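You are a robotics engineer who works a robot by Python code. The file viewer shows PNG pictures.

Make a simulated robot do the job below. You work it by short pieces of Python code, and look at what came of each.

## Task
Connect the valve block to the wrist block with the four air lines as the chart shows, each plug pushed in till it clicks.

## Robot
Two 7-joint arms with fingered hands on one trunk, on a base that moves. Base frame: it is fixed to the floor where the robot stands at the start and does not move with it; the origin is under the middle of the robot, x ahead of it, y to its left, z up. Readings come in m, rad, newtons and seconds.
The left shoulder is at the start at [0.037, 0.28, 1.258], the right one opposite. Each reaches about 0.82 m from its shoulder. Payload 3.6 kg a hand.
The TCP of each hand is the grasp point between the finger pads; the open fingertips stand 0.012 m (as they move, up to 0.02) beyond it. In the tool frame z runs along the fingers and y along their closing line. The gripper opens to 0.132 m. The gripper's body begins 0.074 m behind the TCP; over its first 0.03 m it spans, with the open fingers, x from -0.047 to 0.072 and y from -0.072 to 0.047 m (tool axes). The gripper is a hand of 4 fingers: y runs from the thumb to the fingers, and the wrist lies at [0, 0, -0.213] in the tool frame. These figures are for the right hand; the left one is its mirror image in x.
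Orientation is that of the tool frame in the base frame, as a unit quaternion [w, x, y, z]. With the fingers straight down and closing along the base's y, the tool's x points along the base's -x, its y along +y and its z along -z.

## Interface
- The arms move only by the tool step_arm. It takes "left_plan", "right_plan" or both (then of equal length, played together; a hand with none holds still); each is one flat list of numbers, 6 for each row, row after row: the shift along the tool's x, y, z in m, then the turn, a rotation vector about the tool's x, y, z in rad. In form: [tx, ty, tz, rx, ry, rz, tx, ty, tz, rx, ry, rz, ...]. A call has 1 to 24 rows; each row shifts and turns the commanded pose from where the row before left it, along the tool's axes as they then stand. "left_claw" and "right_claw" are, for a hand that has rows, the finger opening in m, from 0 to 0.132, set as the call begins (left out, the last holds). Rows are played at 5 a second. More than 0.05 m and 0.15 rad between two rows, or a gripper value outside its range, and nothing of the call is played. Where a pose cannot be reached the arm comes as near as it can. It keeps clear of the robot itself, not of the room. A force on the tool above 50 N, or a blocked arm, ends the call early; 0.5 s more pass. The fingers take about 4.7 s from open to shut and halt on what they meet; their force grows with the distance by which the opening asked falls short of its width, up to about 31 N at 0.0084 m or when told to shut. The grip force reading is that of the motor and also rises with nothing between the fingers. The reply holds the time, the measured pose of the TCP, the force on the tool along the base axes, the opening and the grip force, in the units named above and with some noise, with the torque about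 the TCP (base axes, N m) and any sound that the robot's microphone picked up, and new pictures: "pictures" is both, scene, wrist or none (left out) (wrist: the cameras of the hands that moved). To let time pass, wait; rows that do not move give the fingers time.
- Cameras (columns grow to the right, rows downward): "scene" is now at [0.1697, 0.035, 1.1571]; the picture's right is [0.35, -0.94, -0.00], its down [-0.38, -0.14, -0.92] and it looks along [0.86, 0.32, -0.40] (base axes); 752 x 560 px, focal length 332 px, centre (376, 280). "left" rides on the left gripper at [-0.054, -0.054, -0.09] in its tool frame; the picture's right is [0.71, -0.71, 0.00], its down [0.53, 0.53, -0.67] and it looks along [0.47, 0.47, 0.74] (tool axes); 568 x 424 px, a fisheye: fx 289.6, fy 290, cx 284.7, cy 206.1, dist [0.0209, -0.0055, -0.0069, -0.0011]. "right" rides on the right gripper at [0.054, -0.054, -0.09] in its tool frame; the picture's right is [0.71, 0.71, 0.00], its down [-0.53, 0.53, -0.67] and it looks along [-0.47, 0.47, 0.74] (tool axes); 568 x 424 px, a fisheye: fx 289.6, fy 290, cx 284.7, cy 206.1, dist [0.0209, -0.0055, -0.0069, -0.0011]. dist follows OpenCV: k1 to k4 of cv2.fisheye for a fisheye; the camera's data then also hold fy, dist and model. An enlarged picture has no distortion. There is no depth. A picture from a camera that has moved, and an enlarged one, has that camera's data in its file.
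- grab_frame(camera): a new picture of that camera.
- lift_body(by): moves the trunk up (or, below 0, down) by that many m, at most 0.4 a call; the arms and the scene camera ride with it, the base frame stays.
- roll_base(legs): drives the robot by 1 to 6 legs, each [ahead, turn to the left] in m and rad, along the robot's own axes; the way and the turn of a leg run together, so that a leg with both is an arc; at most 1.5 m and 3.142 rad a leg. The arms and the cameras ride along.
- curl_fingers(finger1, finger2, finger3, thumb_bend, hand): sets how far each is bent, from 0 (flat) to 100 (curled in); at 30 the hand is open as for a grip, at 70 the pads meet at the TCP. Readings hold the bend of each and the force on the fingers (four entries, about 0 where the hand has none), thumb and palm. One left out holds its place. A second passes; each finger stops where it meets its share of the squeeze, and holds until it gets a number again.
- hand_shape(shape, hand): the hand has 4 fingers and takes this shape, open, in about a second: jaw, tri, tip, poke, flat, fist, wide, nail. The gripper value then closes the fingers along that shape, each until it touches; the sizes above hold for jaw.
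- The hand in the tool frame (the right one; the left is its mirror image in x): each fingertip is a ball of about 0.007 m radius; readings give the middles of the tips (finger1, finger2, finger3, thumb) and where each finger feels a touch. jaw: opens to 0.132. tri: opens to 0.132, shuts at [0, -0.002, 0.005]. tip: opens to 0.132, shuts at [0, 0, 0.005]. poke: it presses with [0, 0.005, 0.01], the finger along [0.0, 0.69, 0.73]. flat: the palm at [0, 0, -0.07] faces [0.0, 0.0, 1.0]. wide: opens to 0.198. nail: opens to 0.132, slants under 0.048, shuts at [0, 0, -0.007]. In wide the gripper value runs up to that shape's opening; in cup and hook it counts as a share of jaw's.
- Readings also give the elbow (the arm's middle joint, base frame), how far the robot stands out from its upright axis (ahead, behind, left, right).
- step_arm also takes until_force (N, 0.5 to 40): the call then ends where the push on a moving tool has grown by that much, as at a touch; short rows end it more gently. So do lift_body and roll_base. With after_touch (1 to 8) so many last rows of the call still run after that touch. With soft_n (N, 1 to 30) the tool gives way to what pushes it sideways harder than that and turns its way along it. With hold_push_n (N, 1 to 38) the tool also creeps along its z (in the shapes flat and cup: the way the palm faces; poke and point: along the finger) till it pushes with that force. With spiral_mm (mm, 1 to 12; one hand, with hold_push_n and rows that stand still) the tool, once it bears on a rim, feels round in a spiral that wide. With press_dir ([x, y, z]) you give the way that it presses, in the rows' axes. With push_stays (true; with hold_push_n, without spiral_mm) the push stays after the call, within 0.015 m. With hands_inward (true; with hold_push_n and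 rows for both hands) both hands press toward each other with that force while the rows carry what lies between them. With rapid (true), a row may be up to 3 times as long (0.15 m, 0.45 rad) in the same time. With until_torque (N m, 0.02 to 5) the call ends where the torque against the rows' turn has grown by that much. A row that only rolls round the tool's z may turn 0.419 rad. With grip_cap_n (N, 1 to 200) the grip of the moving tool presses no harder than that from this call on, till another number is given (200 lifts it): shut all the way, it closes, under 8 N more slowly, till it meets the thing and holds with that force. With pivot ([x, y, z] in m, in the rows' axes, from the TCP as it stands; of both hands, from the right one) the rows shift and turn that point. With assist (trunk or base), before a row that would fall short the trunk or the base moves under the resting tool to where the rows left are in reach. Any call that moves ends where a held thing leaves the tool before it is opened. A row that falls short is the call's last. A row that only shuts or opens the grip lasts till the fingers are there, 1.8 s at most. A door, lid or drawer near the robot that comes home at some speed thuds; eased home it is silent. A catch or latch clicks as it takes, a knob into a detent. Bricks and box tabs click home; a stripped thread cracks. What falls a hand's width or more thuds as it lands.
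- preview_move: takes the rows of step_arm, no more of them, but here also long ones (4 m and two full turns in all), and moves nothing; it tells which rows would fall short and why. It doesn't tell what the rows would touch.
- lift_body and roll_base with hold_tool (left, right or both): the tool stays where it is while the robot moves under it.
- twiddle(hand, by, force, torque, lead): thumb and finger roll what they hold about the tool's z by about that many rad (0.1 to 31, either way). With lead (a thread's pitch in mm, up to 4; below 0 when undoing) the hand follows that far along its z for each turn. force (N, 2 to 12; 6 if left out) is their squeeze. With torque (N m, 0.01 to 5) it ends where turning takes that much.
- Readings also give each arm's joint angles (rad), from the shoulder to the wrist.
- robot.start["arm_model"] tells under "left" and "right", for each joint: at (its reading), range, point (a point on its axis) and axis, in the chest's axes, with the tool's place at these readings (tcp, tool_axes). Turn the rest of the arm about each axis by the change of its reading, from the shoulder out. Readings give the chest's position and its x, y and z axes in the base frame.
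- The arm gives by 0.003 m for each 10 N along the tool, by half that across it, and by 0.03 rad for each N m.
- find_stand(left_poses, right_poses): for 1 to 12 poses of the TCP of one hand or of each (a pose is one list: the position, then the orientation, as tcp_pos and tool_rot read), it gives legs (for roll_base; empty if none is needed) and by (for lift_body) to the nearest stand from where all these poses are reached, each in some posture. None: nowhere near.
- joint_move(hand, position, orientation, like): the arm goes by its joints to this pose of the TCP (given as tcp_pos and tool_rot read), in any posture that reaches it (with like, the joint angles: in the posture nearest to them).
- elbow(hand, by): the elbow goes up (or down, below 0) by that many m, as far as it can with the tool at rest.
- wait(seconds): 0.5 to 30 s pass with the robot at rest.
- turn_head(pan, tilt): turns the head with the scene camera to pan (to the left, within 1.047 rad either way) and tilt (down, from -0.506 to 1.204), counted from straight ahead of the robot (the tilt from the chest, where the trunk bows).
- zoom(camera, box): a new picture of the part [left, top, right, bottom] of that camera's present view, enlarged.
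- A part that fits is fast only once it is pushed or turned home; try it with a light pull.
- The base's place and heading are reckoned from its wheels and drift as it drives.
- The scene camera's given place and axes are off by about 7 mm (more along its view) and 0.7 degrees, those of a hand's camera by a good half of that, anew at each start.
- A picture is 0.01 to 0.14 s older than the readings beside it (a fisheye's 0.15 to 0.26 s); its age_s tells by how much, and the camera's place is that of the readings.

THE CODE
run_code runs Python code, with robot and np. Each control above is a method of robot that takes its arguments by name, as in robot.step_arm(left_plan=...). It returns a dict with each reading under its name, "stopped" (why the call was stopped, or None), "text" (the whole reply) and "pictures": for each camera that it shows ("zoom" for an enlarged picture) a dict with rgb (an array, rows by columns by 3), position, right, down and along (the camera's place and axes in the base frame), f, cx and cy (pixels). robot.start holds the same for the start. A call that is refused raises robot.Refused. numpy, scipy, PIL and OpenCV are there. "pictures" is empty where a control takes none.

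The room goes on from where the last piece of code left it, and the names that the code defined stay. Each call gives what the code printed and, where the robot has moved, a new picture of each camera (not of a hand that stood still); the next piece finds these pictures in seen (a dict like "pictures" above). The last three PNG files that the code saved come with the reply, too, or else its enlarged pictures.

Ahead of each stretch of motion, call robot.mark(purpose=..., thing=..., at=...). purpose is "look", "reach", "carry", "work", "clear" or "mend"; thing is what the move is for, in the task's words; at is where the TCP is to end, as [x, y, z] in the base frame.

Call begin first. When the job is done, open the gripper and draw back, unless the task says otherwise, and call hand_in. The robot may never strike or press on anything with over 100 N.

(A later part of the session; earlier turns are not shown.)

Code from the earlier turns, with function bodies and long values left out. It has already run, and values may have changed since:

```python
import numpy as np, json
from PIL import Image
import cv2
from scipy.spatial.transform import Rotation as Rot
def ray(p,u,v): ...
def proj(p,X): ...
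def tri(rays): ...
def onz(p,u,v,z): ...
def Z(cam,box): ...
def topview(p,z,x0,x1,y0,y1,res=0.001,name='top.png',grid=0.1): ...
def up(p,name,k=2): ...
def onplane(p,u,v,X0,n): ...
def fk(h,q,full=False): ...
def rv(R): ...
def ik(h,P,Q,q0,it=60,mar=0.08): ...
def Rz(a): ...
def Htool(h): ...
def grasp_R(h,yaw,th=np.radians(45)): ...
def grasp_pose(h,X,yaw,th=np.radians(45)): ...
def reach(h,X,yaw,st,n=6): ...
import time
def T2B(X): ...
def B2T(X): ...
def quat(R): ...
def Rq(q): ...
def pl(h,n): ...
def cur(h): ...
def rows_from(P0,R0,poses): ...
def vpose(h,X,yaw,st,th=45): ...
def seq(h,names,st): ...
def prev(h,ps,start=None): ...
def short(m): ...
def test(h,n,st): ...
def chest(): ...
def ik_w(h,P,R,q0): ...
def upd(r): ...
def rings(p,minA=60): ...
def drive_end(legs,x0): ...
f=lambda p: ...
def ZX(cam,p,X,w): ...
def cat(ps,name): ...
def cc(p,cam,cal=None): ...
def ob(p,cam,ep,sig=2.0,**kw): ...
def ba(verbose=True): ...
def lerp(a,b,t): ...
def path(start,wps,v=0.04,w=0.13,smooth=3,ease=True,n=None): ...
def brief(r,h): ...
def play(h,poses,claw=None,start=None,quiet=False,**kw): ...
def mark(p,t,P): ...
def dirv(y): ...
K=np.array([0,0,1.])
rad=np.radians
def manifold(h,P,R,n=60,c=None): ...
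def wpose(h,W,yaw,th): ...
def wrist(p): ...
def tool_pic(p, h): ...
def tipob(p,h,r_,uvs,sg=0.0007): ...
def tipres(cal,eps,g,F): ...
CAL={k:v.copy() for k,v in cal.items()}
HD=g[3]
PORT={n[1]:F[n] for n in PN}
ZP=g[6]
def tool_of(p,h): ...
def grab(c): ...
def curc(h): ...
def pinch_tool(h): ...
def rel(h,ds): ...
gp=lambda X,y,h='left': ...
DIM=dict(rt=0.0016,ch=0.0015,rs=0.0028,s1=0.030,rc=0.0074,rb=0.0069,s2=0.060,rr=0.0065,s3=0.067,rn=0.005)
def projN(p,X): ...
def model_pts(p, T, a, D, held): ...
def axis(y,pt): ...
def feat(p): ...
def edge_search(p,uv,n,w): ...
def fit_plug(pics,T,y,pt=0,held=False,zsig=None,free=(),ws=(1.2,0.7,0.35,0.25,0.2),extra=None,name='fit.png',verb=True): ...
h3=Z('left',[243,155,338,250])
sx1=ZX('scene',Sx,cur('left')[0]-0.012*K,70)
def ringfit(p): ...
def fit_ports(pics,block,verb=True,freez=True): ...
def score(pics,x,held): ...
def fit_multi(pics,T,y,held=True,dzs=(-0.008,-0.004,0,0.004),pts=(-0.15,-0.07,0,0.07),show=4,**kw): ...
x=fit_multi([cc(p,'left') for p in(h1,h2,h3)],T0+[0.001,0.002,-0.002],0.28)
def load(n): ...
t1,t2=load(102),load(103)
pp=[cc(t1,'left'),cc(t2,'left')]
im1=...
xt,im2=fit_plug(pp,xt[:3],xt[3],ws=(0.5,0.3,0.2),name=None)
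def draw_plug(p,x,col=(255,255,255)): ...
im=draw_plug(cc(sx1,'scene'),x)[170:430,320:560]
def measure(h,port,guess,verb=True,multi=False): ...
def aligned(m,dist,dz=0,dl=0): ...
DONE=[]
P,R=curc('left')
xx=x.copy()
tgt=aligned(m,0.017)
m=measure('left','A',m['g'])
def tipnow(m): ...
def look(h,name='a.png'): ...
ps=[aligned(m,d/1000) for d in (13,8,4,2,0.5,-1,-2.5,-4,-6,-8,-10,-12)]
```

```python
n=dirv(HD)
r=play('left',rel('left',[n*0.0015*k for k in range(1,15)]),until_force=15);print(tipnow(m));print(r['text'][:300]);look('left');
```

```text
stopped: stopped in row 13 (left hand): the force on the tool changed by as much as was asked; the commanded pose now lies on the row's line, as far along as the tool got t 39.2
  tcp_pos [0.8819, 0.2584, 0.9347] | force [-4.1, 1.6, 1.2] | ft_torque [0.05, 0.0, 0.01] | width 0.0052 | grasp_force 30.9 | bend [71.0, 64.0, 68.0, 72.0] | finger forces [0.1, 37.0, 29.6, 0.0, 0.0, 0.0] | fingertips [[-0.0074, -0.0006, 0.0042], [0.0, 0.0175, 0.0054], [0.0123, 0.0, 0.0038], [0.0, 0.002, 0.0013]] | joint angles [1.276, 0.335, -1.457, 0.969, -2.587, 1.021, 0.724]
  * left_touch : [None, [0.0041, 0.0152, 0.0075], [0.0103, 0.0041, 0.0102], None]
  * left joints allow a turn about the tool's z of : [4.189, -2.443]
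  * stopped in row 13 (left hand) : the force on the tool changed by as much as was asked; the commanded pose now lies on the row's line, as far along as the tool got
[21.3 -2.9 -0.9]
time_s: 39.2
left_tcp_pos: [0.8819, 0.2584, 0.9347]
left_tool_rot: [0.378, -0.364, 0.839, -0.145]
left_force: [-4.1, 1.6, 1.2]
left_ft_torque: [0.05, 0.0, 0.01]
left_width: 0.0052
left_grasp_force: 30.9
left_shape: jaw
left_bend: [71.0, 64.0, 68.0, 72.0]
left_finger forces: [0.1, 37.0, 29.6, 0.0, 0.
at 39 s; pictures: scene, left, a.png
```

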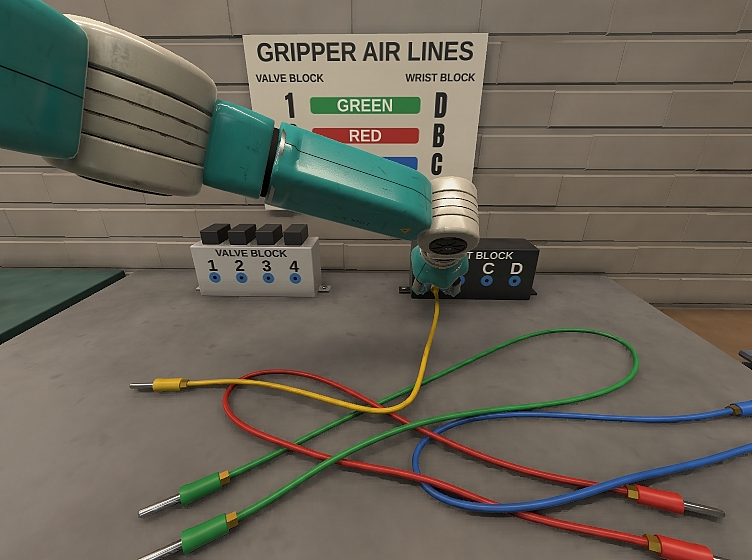

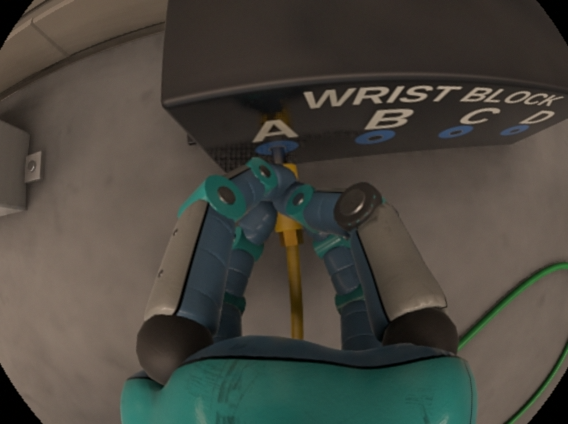

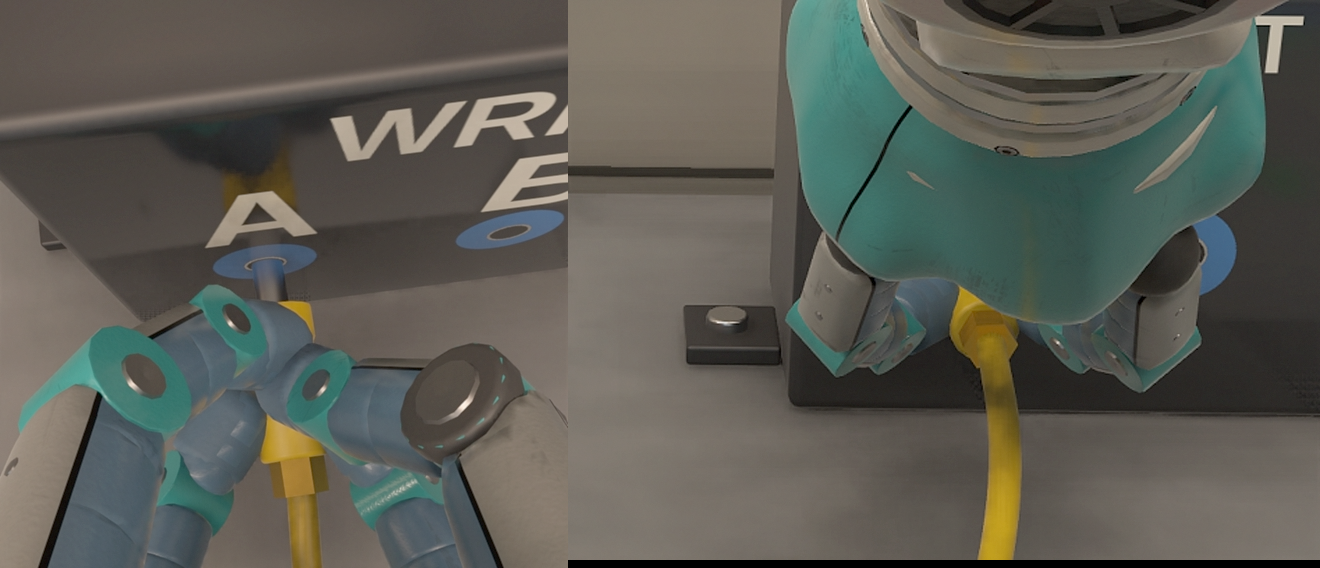

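```python
print(r['text'])
def depth(h,port,name='b.png'):
    W=cc(grab(h),h);n=dirv(HD)
    names='1234' if port in '1234' else 'ABCD';i=names.index(port)
    p=cc(ZX(h,W,PORT[port]-0.022*n,130),h)
    # straightened view in the plane of the plug's axis, 10 px a mm
    l=np.cross(K,n);ss=np.arange(0.012,-0.055,-1e-4);ll=np.arange(0.02,-0.02,-1e-4)
    X=PORT[port]+ss[:,None,None]*n+ll[None,:,None]*l;uv=projN(p,X).astype('f4')
    im=cv2.remap(np.clip(255*(p['rgb']/255.)**0.65,0,255).astype('u1'),uv[...,0],uv[...,1],cv2.INTER_CUBIC)
    for k in range(20,670,50): cv2.line(im,(0,k),(25,k),(255,255,255),1);cv2.putText(im,str((k-120)//10),(28,k+4),0,0.4,(255,255,255),1)
    cat([im,p],name);return p
pd=depth('left','A')
```

```text
time_s: 39.2
left_tcp_pos: [0.8819, 0.2584, 0.9347]
left_tool_rot: [0.378, -0.364, 0.839, -0.145]
left_force: [-4.1, 1.6, 1.2]
left_ft_torque: [0.05, 0.0, 0.01]
left_width: 0.0052
left_grasp_force: 30.9
left_shape: jaw
left_bend: [71.0, 64.0, 68.0, 72.0]
left_finger forces: [0.1, 37.0, 29.6, 0.0, 0.0, 0.0]
left_fingertips: [[-0.0074, -0.0006, 0.0042], [0.0, 0.0175, 0.0054], [0.0123, 0.0, 0.0038], [0.0, 0.002, 0.0013]]
left_touch: [-, [0.0041, 0.0152, 0.0075], [0.0103, 0.0041, 0.0102], -]
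left_joint angles: [1.276, 0.335, -1.457, 0.969, -2.587, 1.021, 0.724]
left_elbow: [0.5673, 0.4741, 1.1747]
right_tcp_pos: [0.6054, -0.0626, 1.1128]
right_tool_rot: [-0.245, 0.92, -0.082, 0.294]
right_force: [0.6, 0.9, 0.2]
right_ft_torque: [-0.01, 0.0, 0.03]
right_width: 0.132
right_grasp_force: 0.0
right_shape: jaw
right_bend: [30.0, 30.0, 30.0, 30.0]
right_finger forces: [0.0, 0.0, 0.0, 0.0, 0.0, 0.0]
right_fingertips: [[0.0714, 0.0, 0.0052], [0.0011, 0.0715, 0.005], [-0.0717, 0.0004, 0.0048], [0.0, -0.0729, 0.0052]]
right_joint angles: [1.154, 1.477, -1.134, 2.168, -1.693, 0.681, -0.522]
right_elbow: [0.2537, -0.3262, 1.2973]
left joints allow a turn about the tool's z of: [4.189, -2.443]
trunk travel left (down, up): [-0.527, 0.149]
robot x, y, heading: [0.1793, 0.2554, -0.18]
stands out: [0.703, 0.257, 0.36, 0.629]
chest position: [0.1829, 0.255, 1.2507]
chest axes: [[0.9837, -0.1796, -0.0064], [0.1797, 0.9837, 0.0002], [0.0063, -0.0013, 1.0]]
head pan, tilt: [0.356, 0.414]
stopped in row 13 (left hand): the force on the tool changed by as much as was asked; the commanded pose now lies on the row's line, as far along as the tool got
at 39 s; pictures: b.png
```

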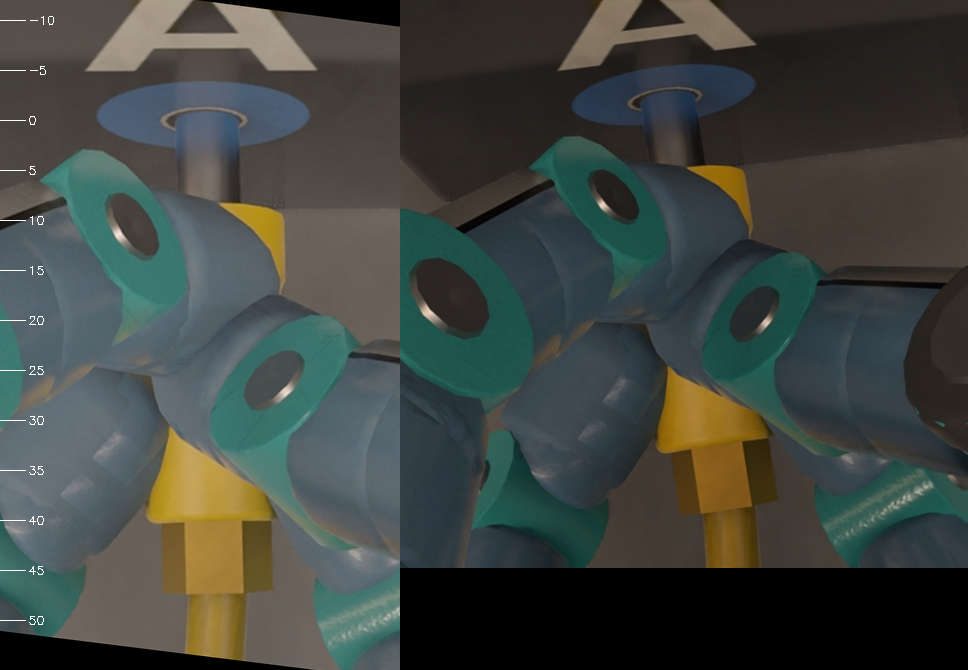

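```python
l=np.cross(K,n)
r=play('left',rel('left',[n*0.001*k+l*min(0.003,0.0012+0.0004*k) for k in range(1,17)]),until_force=21);print(tipnow(m));look('left');pd=depth('left','A')
```

```text
stopped: None t 42.8
  tcp_pos [0.8916, 0.2619, 0.9353] | force [-12.6, -1.0, 2.0] | ft_torque [-0.02, 0.13, -0.03] | width 0.0052 | grasp_force 30.4 | bend [71.0, 64.0, 68.0, 72.0] | finger forces [0.1, 36.0, 28.3, 0.0, 0.1, 0.0] | fingertips [[-0.0074, -0.0006, 0.0042], [0.0, 0.0175, 0.0054], [0.0123, 0.0, 0.0038], [0.0, 0.002, 0.0013]] | joint angles [1.279, 0.319, -1.449, 0.899, -2.557, 0.972, 0.677]
  * left_touch : [None, [0.0027, 0.0149, 0.0083], [0.0105, 0.0047, 0.01], None]
  * left joints allow a turn about the tool's z of : [4.014, -2.443]
  * heard : snap
[30.4 -4.8 -1.4]
at 43 s; pictures: scene, left, a.png, b.png
```

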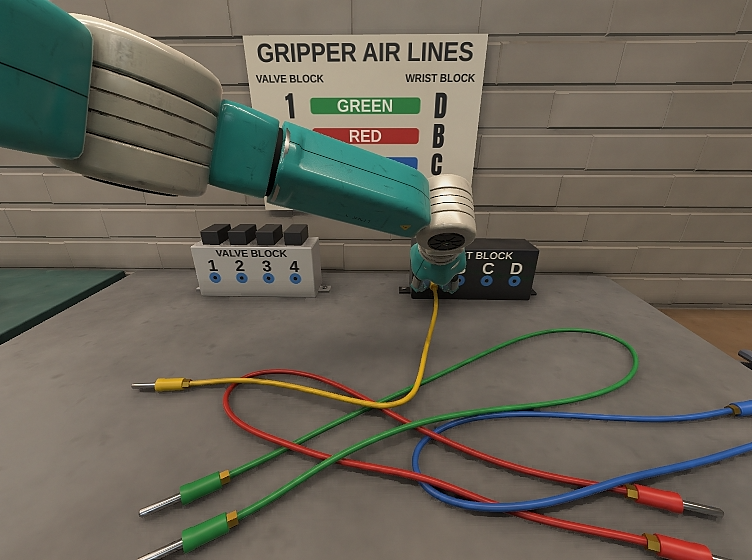

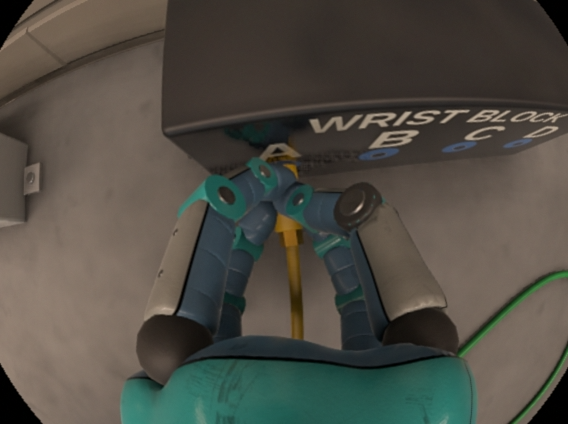

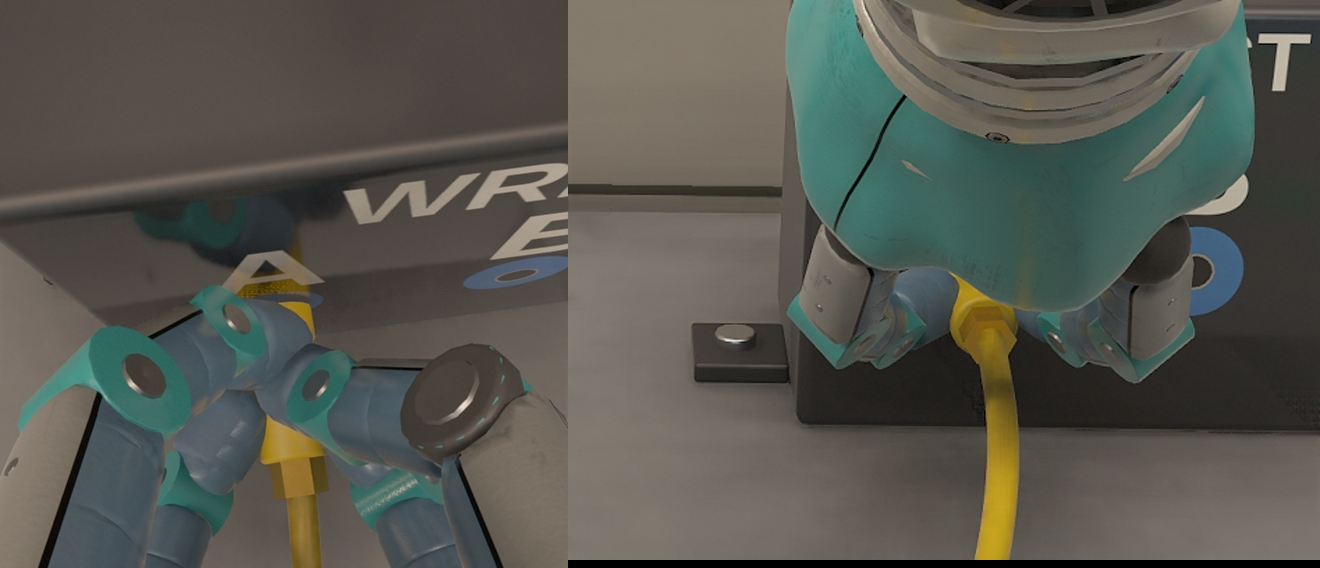

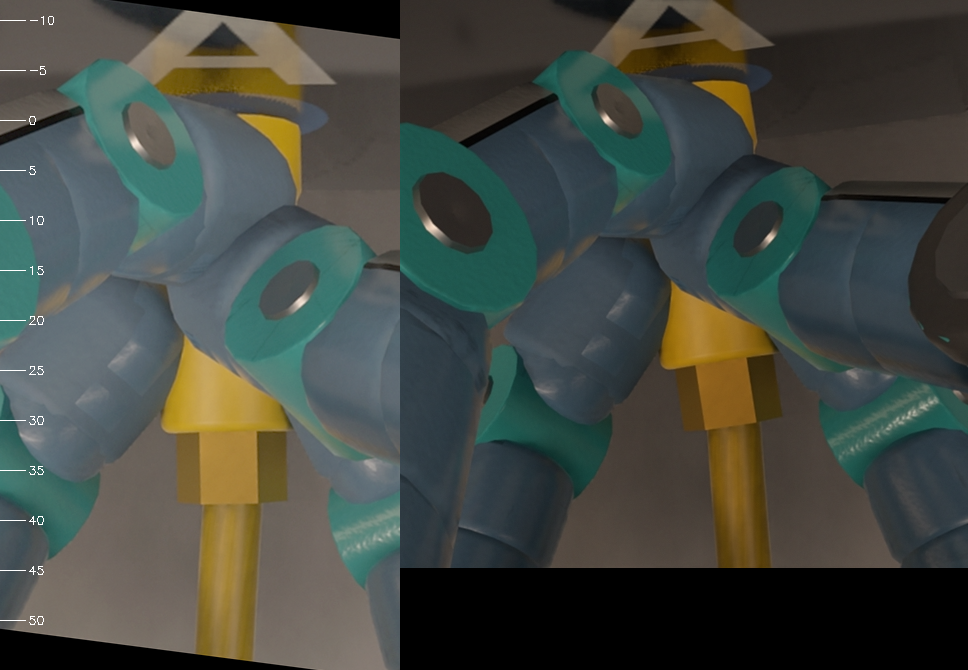

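```python
r=play('left',rel('left',[-n*d/1000-l*0.0012*min(1,d/8) for d in(3,6,8,9.5,11,11,11)]));print(tipnow(m));pd=depth('left','A')
```

```text
stopped: None t 44.2
  tcp_pos [0.8919, 0.2615, 0.9339] | force [8.7, -1.1, 0.3] | ft_torque [0.01, -0.12, -0.03] | width 0.0049 | grasp_force 31.1 | bend [71.0, 64.0, 68.0, 72.0] | finger forces [0.2, 38.3, 34.5, 0.1, 0.0, 0.1] | fingertips [[-0.0074, -0.0006, 0.0042], [0.0, 0.0175, 0.0054], [0.0123, 0.0, 0.0038], [0.0, 0.002, 0.0013]] | joint angles [1.278, 0.33, -1.456, 0.932, -2.587, 0.995, 0.71]
  * left_mean force : [7.45, -0.84, 0.71]
  * left_touch : [None, [0.0031, 0.0144, 0.0069], [0.0094, 0.0037, 0.0098], None]
  * left joints allow a turn about the tool's z of : [4.189, -2.443]
[30.7 -1.6  0. ]
at 44 s; pictures: scene, b.png
```

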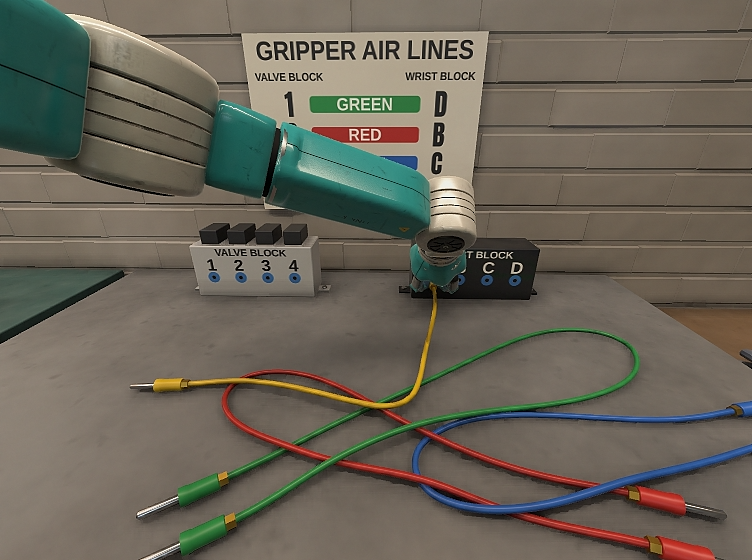

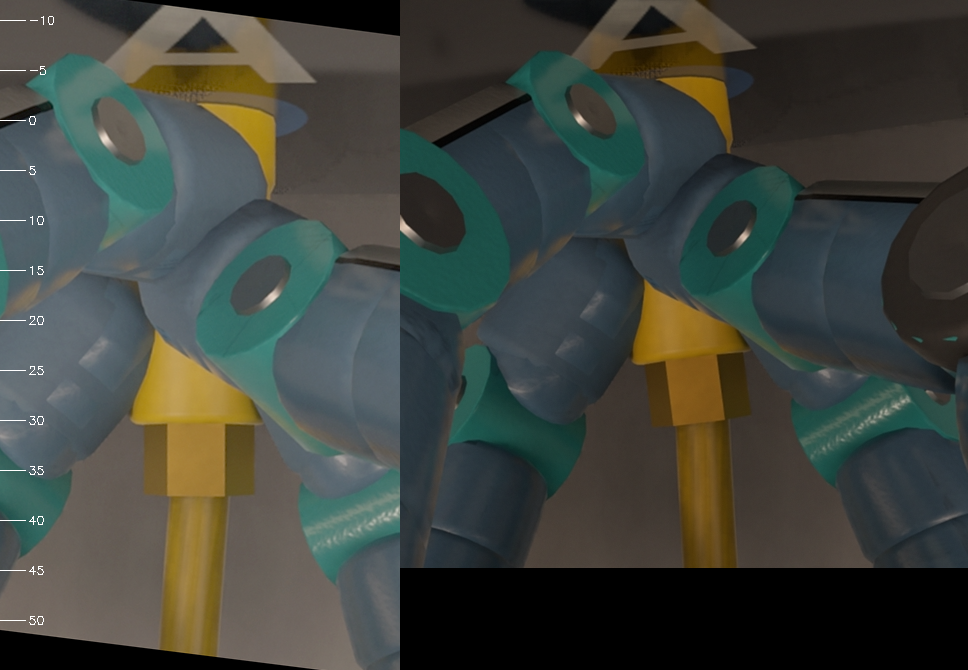

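```python
def let_go(h,thing):
    P,R=cur(h);mark('clear',thing,P-0.03*dirv(HD)+0.035*K)
    r=upd(robot.curl_fingers(finger2=59,finger3=59,hand=h));brief(r,h)
let_go('left','yellow plug in port A');DONE.append('A')
def locate(tip_uv,nut_uv,cam='scene',name='fit.png'):
    W=cc(grab(cam),cam);T=onz(W,*tip_uv,ZP);N=onz(W,*nut_uv,ZP);d=T-N;y=np.arctan2(d[1],d[0])
    L=np.linalg.norm(np.array(tip_uv)-nut_uv);p=cc(ZX(cam,W,(T+N)/2,max(100,L*1.9)),cam)
    x=fit_plug([p],N+0.0635*dirv(y),y,zsig=0.0002,ws=(3,2,1.2,0.7,0.4),name=name)[0];print('plug',x,'yaw deg',np.degrees(x[3]));return x
ZP=0.888
xn=locate((130,386),(186,385))
look('left');
```

```text
stopped: None t 45.5
  tcp_pos [0.8876, 0.2607, 0.9323] | force [-0.6, -0.2, -0.3] | ft_torque [0.0, -0.03, 0.0] | width 0.0187 | grasp_force 0.0 | bend [86.0, 59.0, 59.0, 100.0] | finger forces [0.0, 0.1, 0.0, 0.1, 0.0, 0.0] | fingertips [[0.0157, -0.0001, -0.013], [-0.0001, 0.0261, 0.0052], [0.0249, 0.0, 0.0054], [0.0001, 0.0264, -0.0245]] | joint angles [1.276, 0.33, -1.456, 0.942, -2.581, 1.004, 0.712]
  * left_mean force : [2.29, -0.14, 0.8]
   {'stem': (19, -0.5), 'tip': (7, -0.2), 'front': (13, 0.1), 'rear': (0, -0.4), 'collar': (6, -0.1), 'body': (14, -0.2)}
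plug [0.5975 0.6059 0.8881 1.8306 0.001 ] yaw deg 104.88668730697161
at 45 s; pictures: scene, left, fit.png, a.png
```

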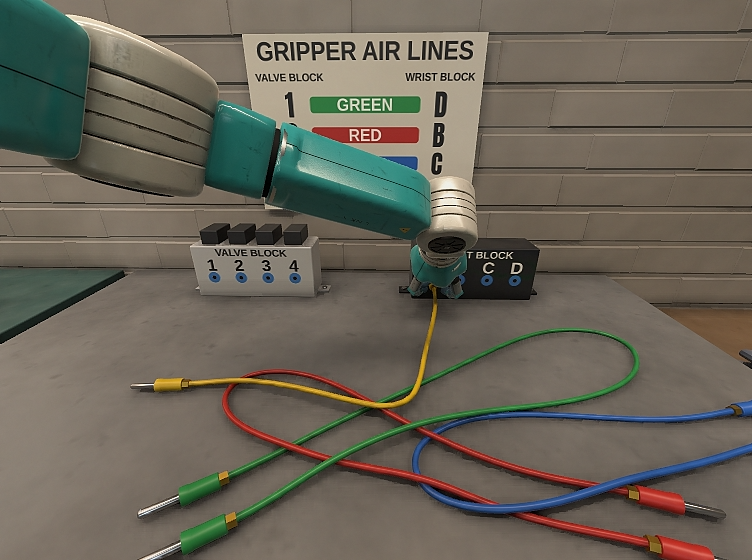

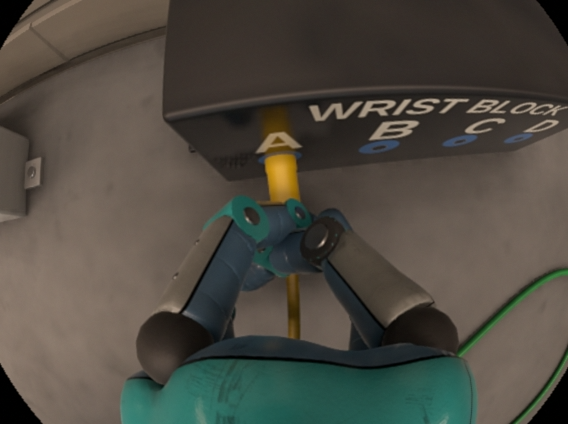

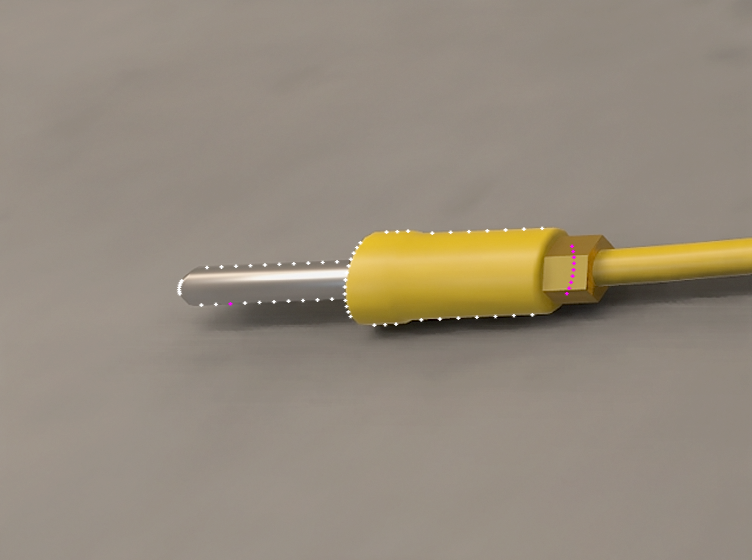

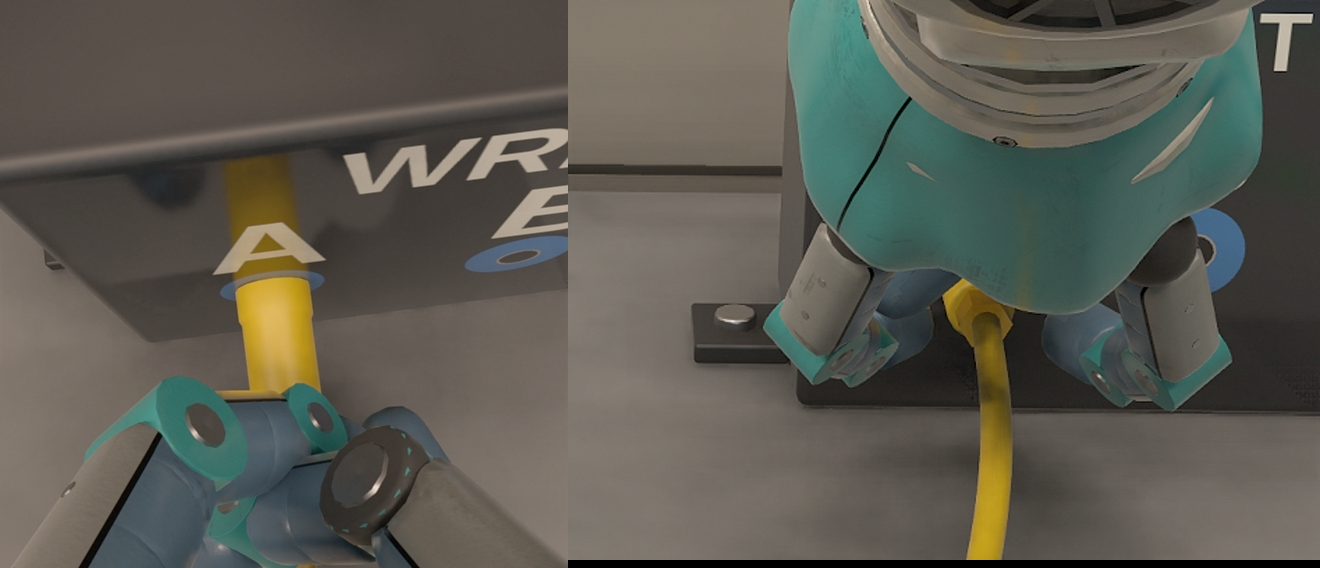

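```python
def pinch_of(x): return np.r_[(x[:3]-0.052*dirv(x[3]))[:2],ZP]
def retreat(h):
    P,R=cur(h);n=dirv(HD);return [(P-0.012*n+0.022*K,R),(P-0.05*n+0.055*K,R)]
def go(h,wps,claw=None,v=0.045,w=0.135,**kw):
    ps=path(cur(h),wps,v=v,w=w);mm=prev(h,ps if len(ps)<=24 else ps[::-2][::-1]);print(len(ps),'rows',mm)
    if mm: return None
    return play(h,ps,claw=claw,**kw)
def hover_fit(h,x):
    W=grab(h);Wc=cc(W,h);a=dirv(x[3]);p=cc(ZX(h,Wc,x[:3]-0.033*a,140),h)
    best=[]
    for ds in(-0.003,0,0.003):
        for dl in(-0.003,0,0.003):
            y_=fit_plug([p],np.r_[x[:2],ZP]+ds*a+dl*np.cross(K,a),x[3],zsig=0.0003,ws=(2,1.2,0.7,0.4),name=None,verb=False)[0];best.append((score([p],y_,False),y_))
    y_=max(best,key=lambda t:t[0])[1]
    y_=fit_plug([p],y_[:3],y_[3],zsig=0.001,ws=(0.5,0.3))[0];print('plug',y_,'moved by',y_[:4]-x[:4]);return y_,tool_of(W,h)
X=pinch_of(xn);H=grasp_pose('left',X+0.03*K,xn[3])
mark('reach','second yellow air line plug',grasp_pose('left',X,xn[3])[0])
r=go('left',retreat('left')+[gp((0.76,0.46,0.975),45),gp(X+[0.03,-0.005,0.06],95),H],claw=0.040)
if r: xn,T_=hover_fit('left',xn)
```

```text
16 rows None
stopped: None t 49.2
  tcp_pos [0.6115, 0.5629, 0.9327] | force [-0.2, 0.1, -0.5] | ft_torque [-0.02, -0.03, -0.02] | width 0.039 | grasp_force 0.0 | bend [58.0, 58.0, 58.0, 58.0] | finger forces [0.0, 0.1, 0.1, 0.0, 0.0, 0.0] | fingertips [[-0.0276, -0.0002, 0.0048], [-0.0003, 0.0263, 0.0064], [0.0258, 0.0, 0.0054], [0.0002, -0.0259, 0.0053]] | joint angles [1.361, 0.911, -1.812, 1.747, -1.684, 1.759, 2.365]
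  * left joints allow a turn about the tool's z of : [5.236, -0.698]
   {'stem': (16, -0.9), 'tip': (7, 0.2), 'front': (13, -0.2), 'rear': (9, -0.1), 'nut': (5, -0.0), 'collar': (6, -0.1), 'body': (14, -0.2)}
plug [ 0.598   0.6052  0.8871  1.8477 -0.0088] moved by [ 0.0005 -0.0007 -0.0009  0.0171]
at 49 s; pictures: scene, left, fit.png
```

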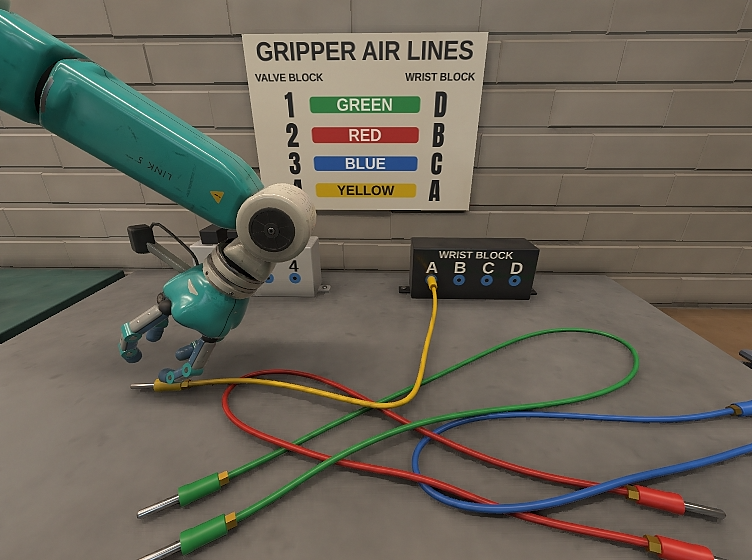

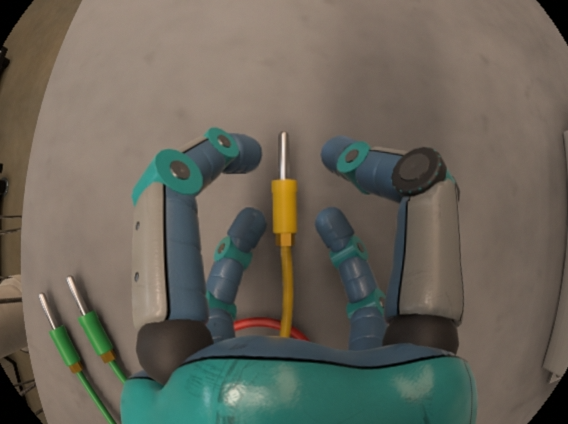

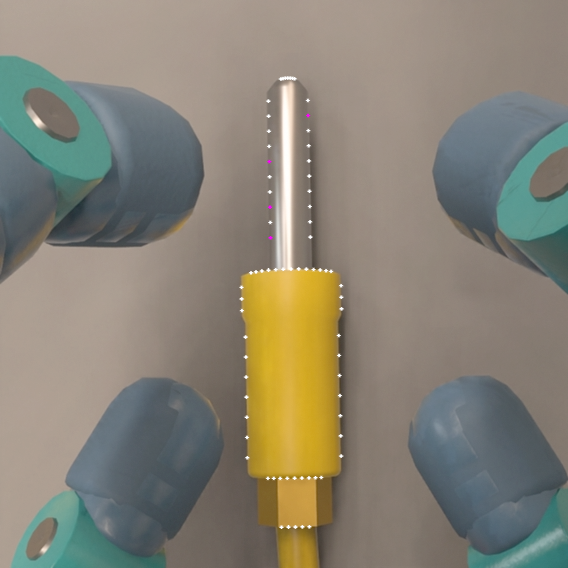

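```python
def descend(h,x,T_,back=0.0):
    G=grasp_pose(h,pinch_of(x)-back*dirv(x[3]),x[3]);z0=T_[0][2]-G[0][2]
    zs=[z for z in(0.03,0.02,0.012) if z<z0-0.004]+[0.007,0.004,0.0025,0.001,0,-0.001,-0.002,-0.003,-0.004,-0.005]
    r=play(h,[(G[0]+K*z,G[1]) for z in zs],claw=0.032,start=T_,until_force=2.5)
    print('tool-goal mm',(Rz(-x[3])@(curc(h)[0]-G[0])*1000).round(1))
    a=Z(h,[200,95,370,265]);b=ZX('scene',cc(grab('scene'),'scene'),pinch_of(x)+0.01*dirv(x[3])+0.01*K,130);cat([a,b],'a.png');return r
r=descend('left',xn,T_)
```

```text
stopped: stopped in row 9 (left hand): the force on the tool changed by as much as was asked; the commanded pose now lies on the row's line, as far along as the tool got t 51.9
  tcp_pos [0.6066, 0.5605, 0.9029] | force [0.3, 0.0, 1.5] | ft_torque [-0.02, -0.03, 0.02] | width 0.0325 | grasp_force 0.0 | bend [61.0, 61.0, 61.0, 60.0] | finger forces [0.0, 0.2, 1.5, 0.1, 0.0, 0.1] | fingertips [[-0.0222, 0.0001, 0.0044], [-0.0001, 0.0221, 0.0052], [0.0217, 0.0004, 0.0059], [0.0003, -0.0231, 0.0054]] | joint angles [1.306, 0.86, -1.822, 1.688, -1.71, 1.723, 2.382]
  * left_touch : [None, None, [0.0273, 0.0043, 0.0095], None]
  * left joints allow a turn about the tool's z of : [5.236, -0.524]
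  * stopped in row 9 (left hand) : the force on the tool changed by as much as was asked; the commanded pose now lies on the row's line, as far along as the tool got
tool-goal mm [-1.7  2.7  0.6]
at 52 s; pictures: scene, left, a.png
```

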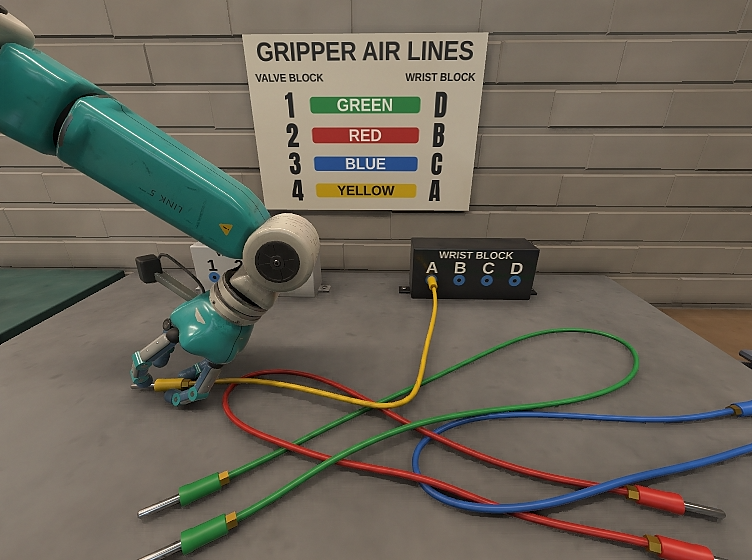

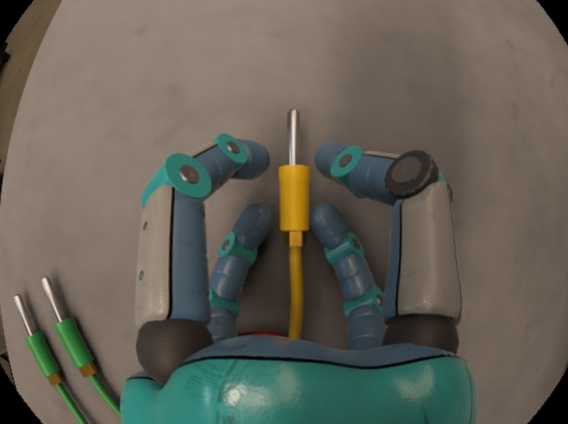

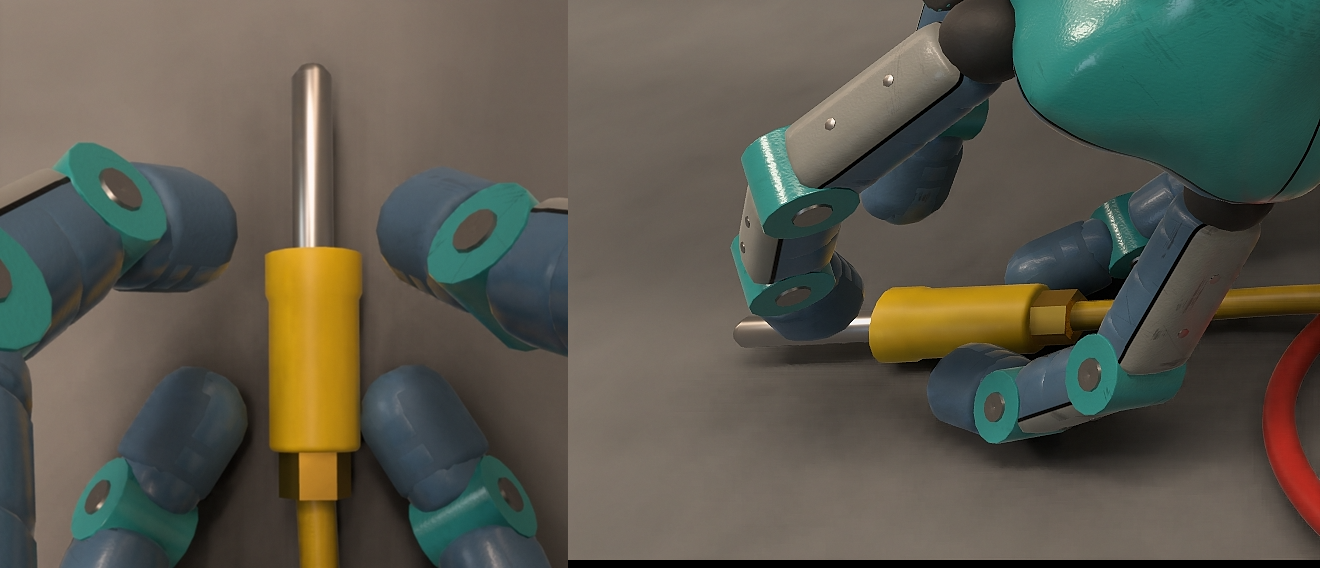

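```python
def shut(h,dz=0.0022,d=(0,0,0)):
    r=play(h,rel(h,[-dz*K+np.array(d)]*7),claw=0.0)
    a=Z(h,[200,95,370,265]);b=ZX('scene',cc(grab('scene'),'scene'),cur(h)[0]-0.005*K,130);cat([a,b],'a.png');print(curc(h)[0]);return r
r=shut('left')
```

```text
stopped: None t 53.8
  tcp_pos [0.6066, 0.5605, 0.9008] | force [-0.1, 0.5, 4.8] | ft_torque [0.08, 0.04, 0.03] | width 0.0084 | grasp_force 30.9 | bend [70.0, 66.0, 66.0, 73.0] | finger forces [0.1, 24.4, 25.6, 0.0, 0.0, 0.1] | fingertips [[-0.0059, 0.0003, 0.0065], [0.0003, 0.0147, 0.0038], [0.0141, -0.0005, 0.004], [-0.0001, -0.0018, 0.0021]] | joint angles [1.302, 0.857, -1.824, 1.682, -1.712, 1.723, 2.381]
  * left_mean force : [-0.5, 0.16, 2.94]
  * left_touch : [None, [0.0023, 0.0127, 0.0071], [0.0116, 0.0024, 0.0072], None]
  * left joints allow a turn about the tool's z of : [5.236, -0.524]
[0.6069 0.5586 0.9021]
at 54 s; pictures: scene, left, a.png
```

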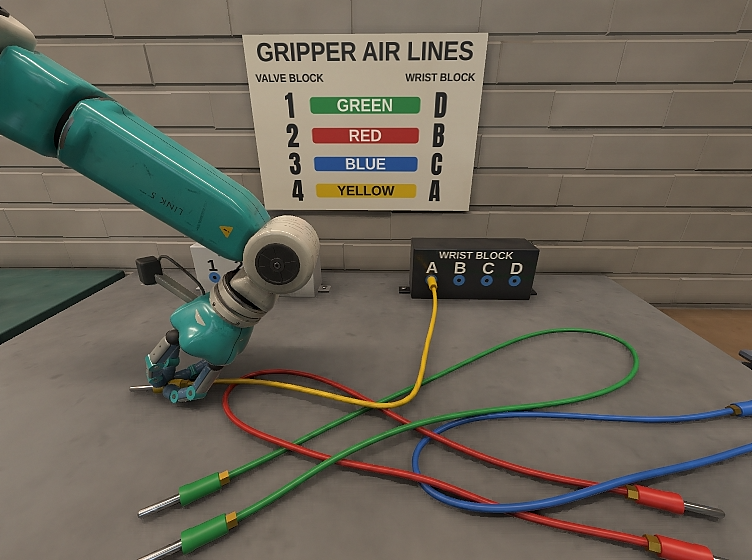

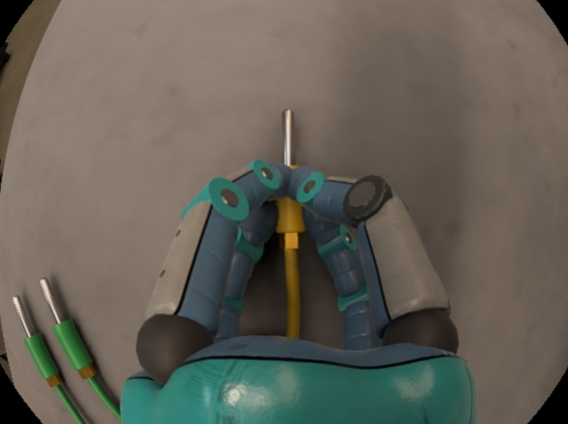

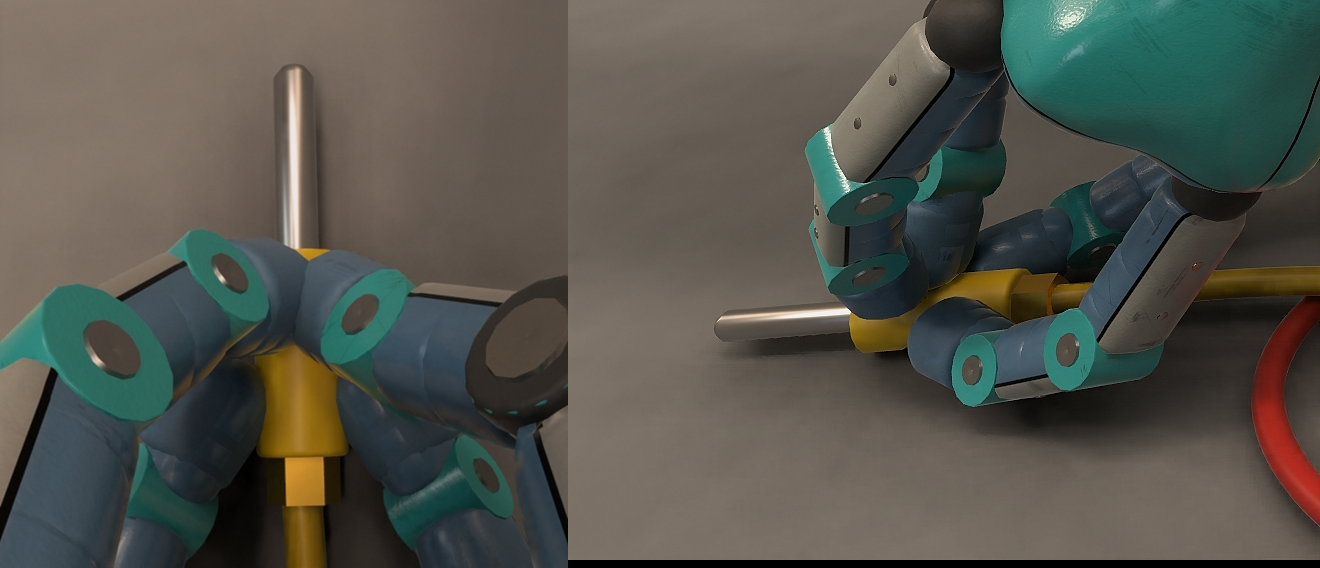

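```python
def pre_pose(h,port,d=0.024): return grasp_pose(h,PORT[port]-(0.052+d)*dirv(HD)+0.003*K,HD,rad(47.5))
def guess(h): H_=Htool(h);return H_@np.array([0.0208,0.003,0.0465]),H_@(np.array([0.665,0.05,0.745])/np.linalg.norm([0.665,0.05,0.745]))
def held_guess(h):
    # coarse search over yaw and side shift of the held plug in one enlarged picture
    W=grab(h);P,R=tool_of(W,h);Wc=cc(W,h);g0=guess(h);p=cc(ZX(h,Wc,P+R@(g0[0]-0.033*g0[1]),160),h);H_=Htool(h);c=[]
    for yw in np.arange(-0.21,0.22,0.03):
        for dl in(-0.0015,0,0.0015):
            for ds in(-0.002,0,0.002):
                a=np.array([0.665,yw,0.745]);a/=np.linalg.norm(a);T=P+R@H_@(np.array([-0.0138,dl,0.008])+(0.052+ds)*a);a=R@H_@a
                x=fit_plug([p],T,np.arctan2(a[1],a[0]),np.arcsin(a[2]),held=True,ws=(1.5,0.7),name=None,verb=False)[0];c.append((score([p],x,True),x))
    c.sort(key=lambda t:-t[0]);x=c[0][1]
    return R.T@(x[:3]-P),R.T@axis(x[3],x[4])
mark('carry','second yellow plug to valve block port 4',grasp_pose('left',PORT['4']-0.022*dirv(HD),HD)[0])
P,R=cur('left')
r=go('left',[(P+0.035*K,R),gp((0.68,0.55,0.95),65),gp((0.75,0.50,0.94),15),pre_pose('left','4')],v=0.03,w=0.12)
if r:
    t=time.time();m=measure('left','4',held_guess('left'),multi=True);print(time.time()-t)
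```

```text
17 rows None
stopped: None t 57.6
  tcp_pos [0.8008, 0.5046, 0.938] | force [0.1, -0.9, 0.0] | ft_torque [-0.03, 0.0, 0.02] | width 0.0079 | grasp_force 21.3 | bend [70.0, 66.0, 66.0, 73.0] | finger forces [0.0, 22.6, 22.7, 0.0, 0.0, 0.0] | fingertips [[-0.0062, -0.0005, 0.0058], [0.0003, 0.0147, 0.0038], [0.0141, -0.0005, 0.004], [-0.0001, -0.0018, 0.0021]] | joint angles [1.492, 1.021, -2.073, 1.81, -2.705, 0.965, 1.363]
  * left_touch : [None, [0.0032, 0.0131, 0.0066], [0.0124, 0.0032, 0.0079], None]
  * left joints allow a turn about the tool's z of : [4.712, -2.443]
Traceback (most recent call last):
  File "code41", line 18, in <module>
    t=time.time();m=measure('left','4',held_guess('left'),multi=True);print(time.time()-t)
                                       ~~~~~~~~~~^^^^^^^^
  File "code41", line 11, in held_guess
    x=fit_plug([p],T,np.arctan2(a[1],a[0]),np.arcsin(a[2]),held=True,ws=(1.5,0.7),name=None,verb=False)[0];c.append((score([p],x,True),x))
      ~~~~~~~~^^^^^^^^^^^^^^^^^^^^^^^^^^^^^^^^^^^^^^^^^^^^^^^^^^^^^^^^^^^^^^^^^^^^^^^^^^^^^^^^^^^^^^^^^
  File "code27", line 63, in fit_plug
    im=np.clip(255*(p['rgb']/255.)**0.7,0,255).astype('u1').copy();uv=projN(p,model_pts(p,*un(x),held)[0]);e=((uv-m)*n).sum(1)
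                                                                                                               ~~^~
ValueError: operands could not be broadcast together with shapes (66,2) (61,2)
at 58 s; pictures: scene, left, 204_zoom.png
```

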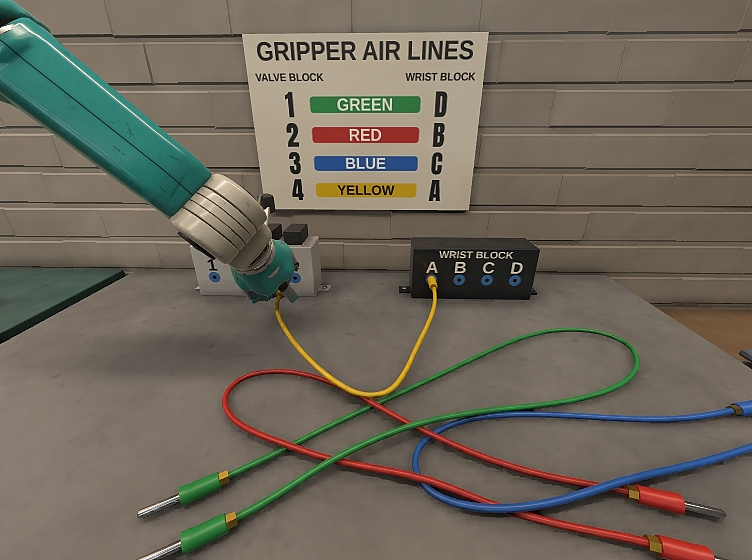

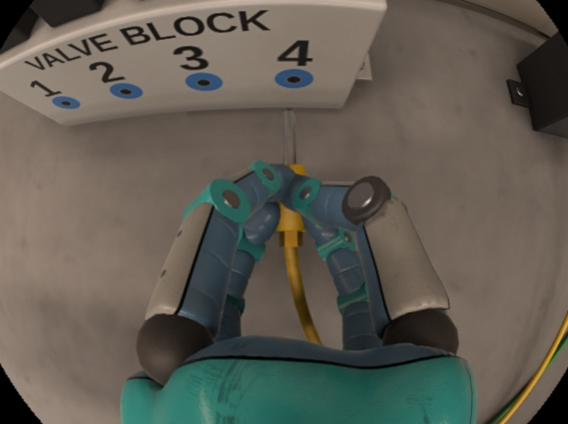

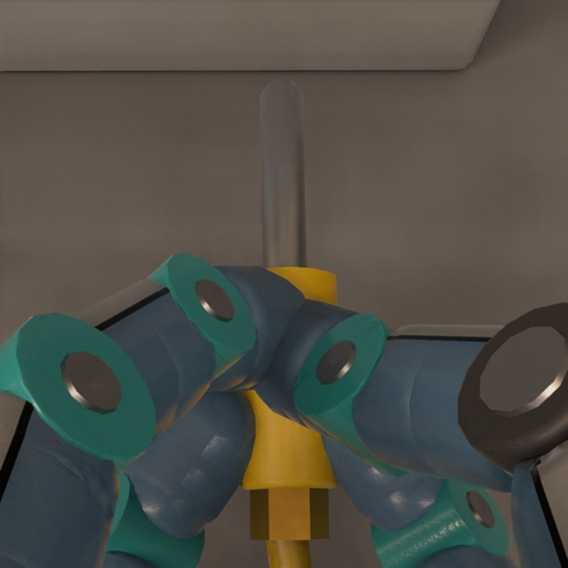

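```python
def model_pts(p,T,a,D,held):
    c=p['position']-T;cp=c-(c@a)*a;dist=np.linalg.norm(cp);e1=cp/dist;e2=np.cross(a,e1);sc=-(c@a)
    P=[];N=[];G=[]
    def side(r,ss,nm):
        ca=r/dist;sa=np.sqrt(max(1-ca*ca,0))
        for sg in(1,-1):
            n=ca*e1+sg*sa*e2;P.append(T-np.outer(ss,a)+r*n);N.append(np.tile(n,(len(ss),1)));G.extend([nm]*len(ss))
    def arc(r,s_,near,out,t_,nm):
        P.append(T-s_*a+r*((1 if near else -1)*np.outer(np.cos(t_),e1)+np.outer(np.sin(t_),e2)));N.append(np.tile(out*a,(len(t_),1)));G.extend([nm]*len(t_))
    side(D['rs'],np.linspace(.003,.024,10),'stem')
    arc(D['rt'],0,sc>0,1,np.linspace(-.7,.7,7),'tip')
    arc(D['rc'],D['s1'],sc>D['s1'],1,np.linspace(-.9,.9,13),'front')
    arc(D['rr'],D['s2'],True,-1,np.linspace(-.7,.7,9),'rear')
    arc(D['rn'] if sc<D['s3'] else 0.003,D['s3'],True,-1,np.linspace(-.35,.35,5),'nut')
    if not held: side(D['rc'],np.linspace(.0315,.035,3),'collar');side(D['rb'],np.linspace(.039,.057,7),'body')
    else: side(D['rb'],np.linspace(.0572,.0586,3),'body');side(D['rc'],np.linspace(.031,.034,3),'collar')
    return np.concatenate(P),np.concatenate(N),G
def held_guess(h):
    W=grab(h);P,R=tool_of(W,h);Wc=cc(W,h);g0=guess(h);p=cc(ZX(h,Wc,P+R@(g0[0]-0.033*g0[1]),160),h);H_=Htool(h);c=[]
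    for yw in np.arange(-0.18,0.19,0.03):
        for ds in(-0.002,0,0.002):
            a=np.array([0.665,yw,0.745]);a/=np.linalg.norm(a);T=P+R@H_@(np.array([-0.0138,0.008*yw,0.008])+(0.052+ds)*a);a=R@H_@a
            x=fit_plug([p],T,np.arctan2(a[1],a[0]),np.arcsin(a[2]),held=True,ws=(1.5,0.7),name=None,verb=False)[0];c.append((score([p],x,True),x))
    c.sort(key=lambda t:-t[0]);x=c[0][1]
    return R.T@(x[:3]-P),R.T@axis(x[3],x[4])
DIM['s3']=0.0672
t=time.time();m=measure('left','4',held_guess('left'),multi=True);print(time.time()-t)
def scene_check(m,name='b.png'):
    S=cc(grab('scene'),'scene');p=cc(ZX('scene',S,m['T']-0.05*m['a'],50),'scene');Image.fromarray(draw_plug(p,m['x'])).save(name)
scene_check(m)
```

```text
Traceback (most recent call last):
  File "code42", line 28, in <module>
    t=time.time();m=measure('left','4',held_guess('left'),multi=True);print(time.time()-t)
                    ~~~~~~~^^^^^^^^^^^^^^^^^^^^^^^^^^^^^^^^^^^^^^^^^^
  File "code31", line 9, in measure
    if multi: x=fit_multi(pics,T,y,verb=verb,show=3)
                ~~~~~~~~~^^^^^^^^^^^^^^^^^^^^^^^^^^^
  File "code29", line 16, in fit_multi
    x,_=fit_plug(pics[:1],T1,y,pt,held=held,ws=(1.0,0.5,0.3),name=None,verb=False,**kw);out.append((score(pics[:1],x,held),x))
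        ~~~~~~~~^^^^^^^^^^^^^^^^^^^^^^^^^^^^^^^^^^^^^^^^^^^^^^^^^^^^^^^^^^^^^^^^^^^^^^^
TypeError: fit_plug() got multiple values for keyword argument 'verb'
at 58 s; pictures: 212_zoom.png, 213_zoom.png, 214_zoom.png
```

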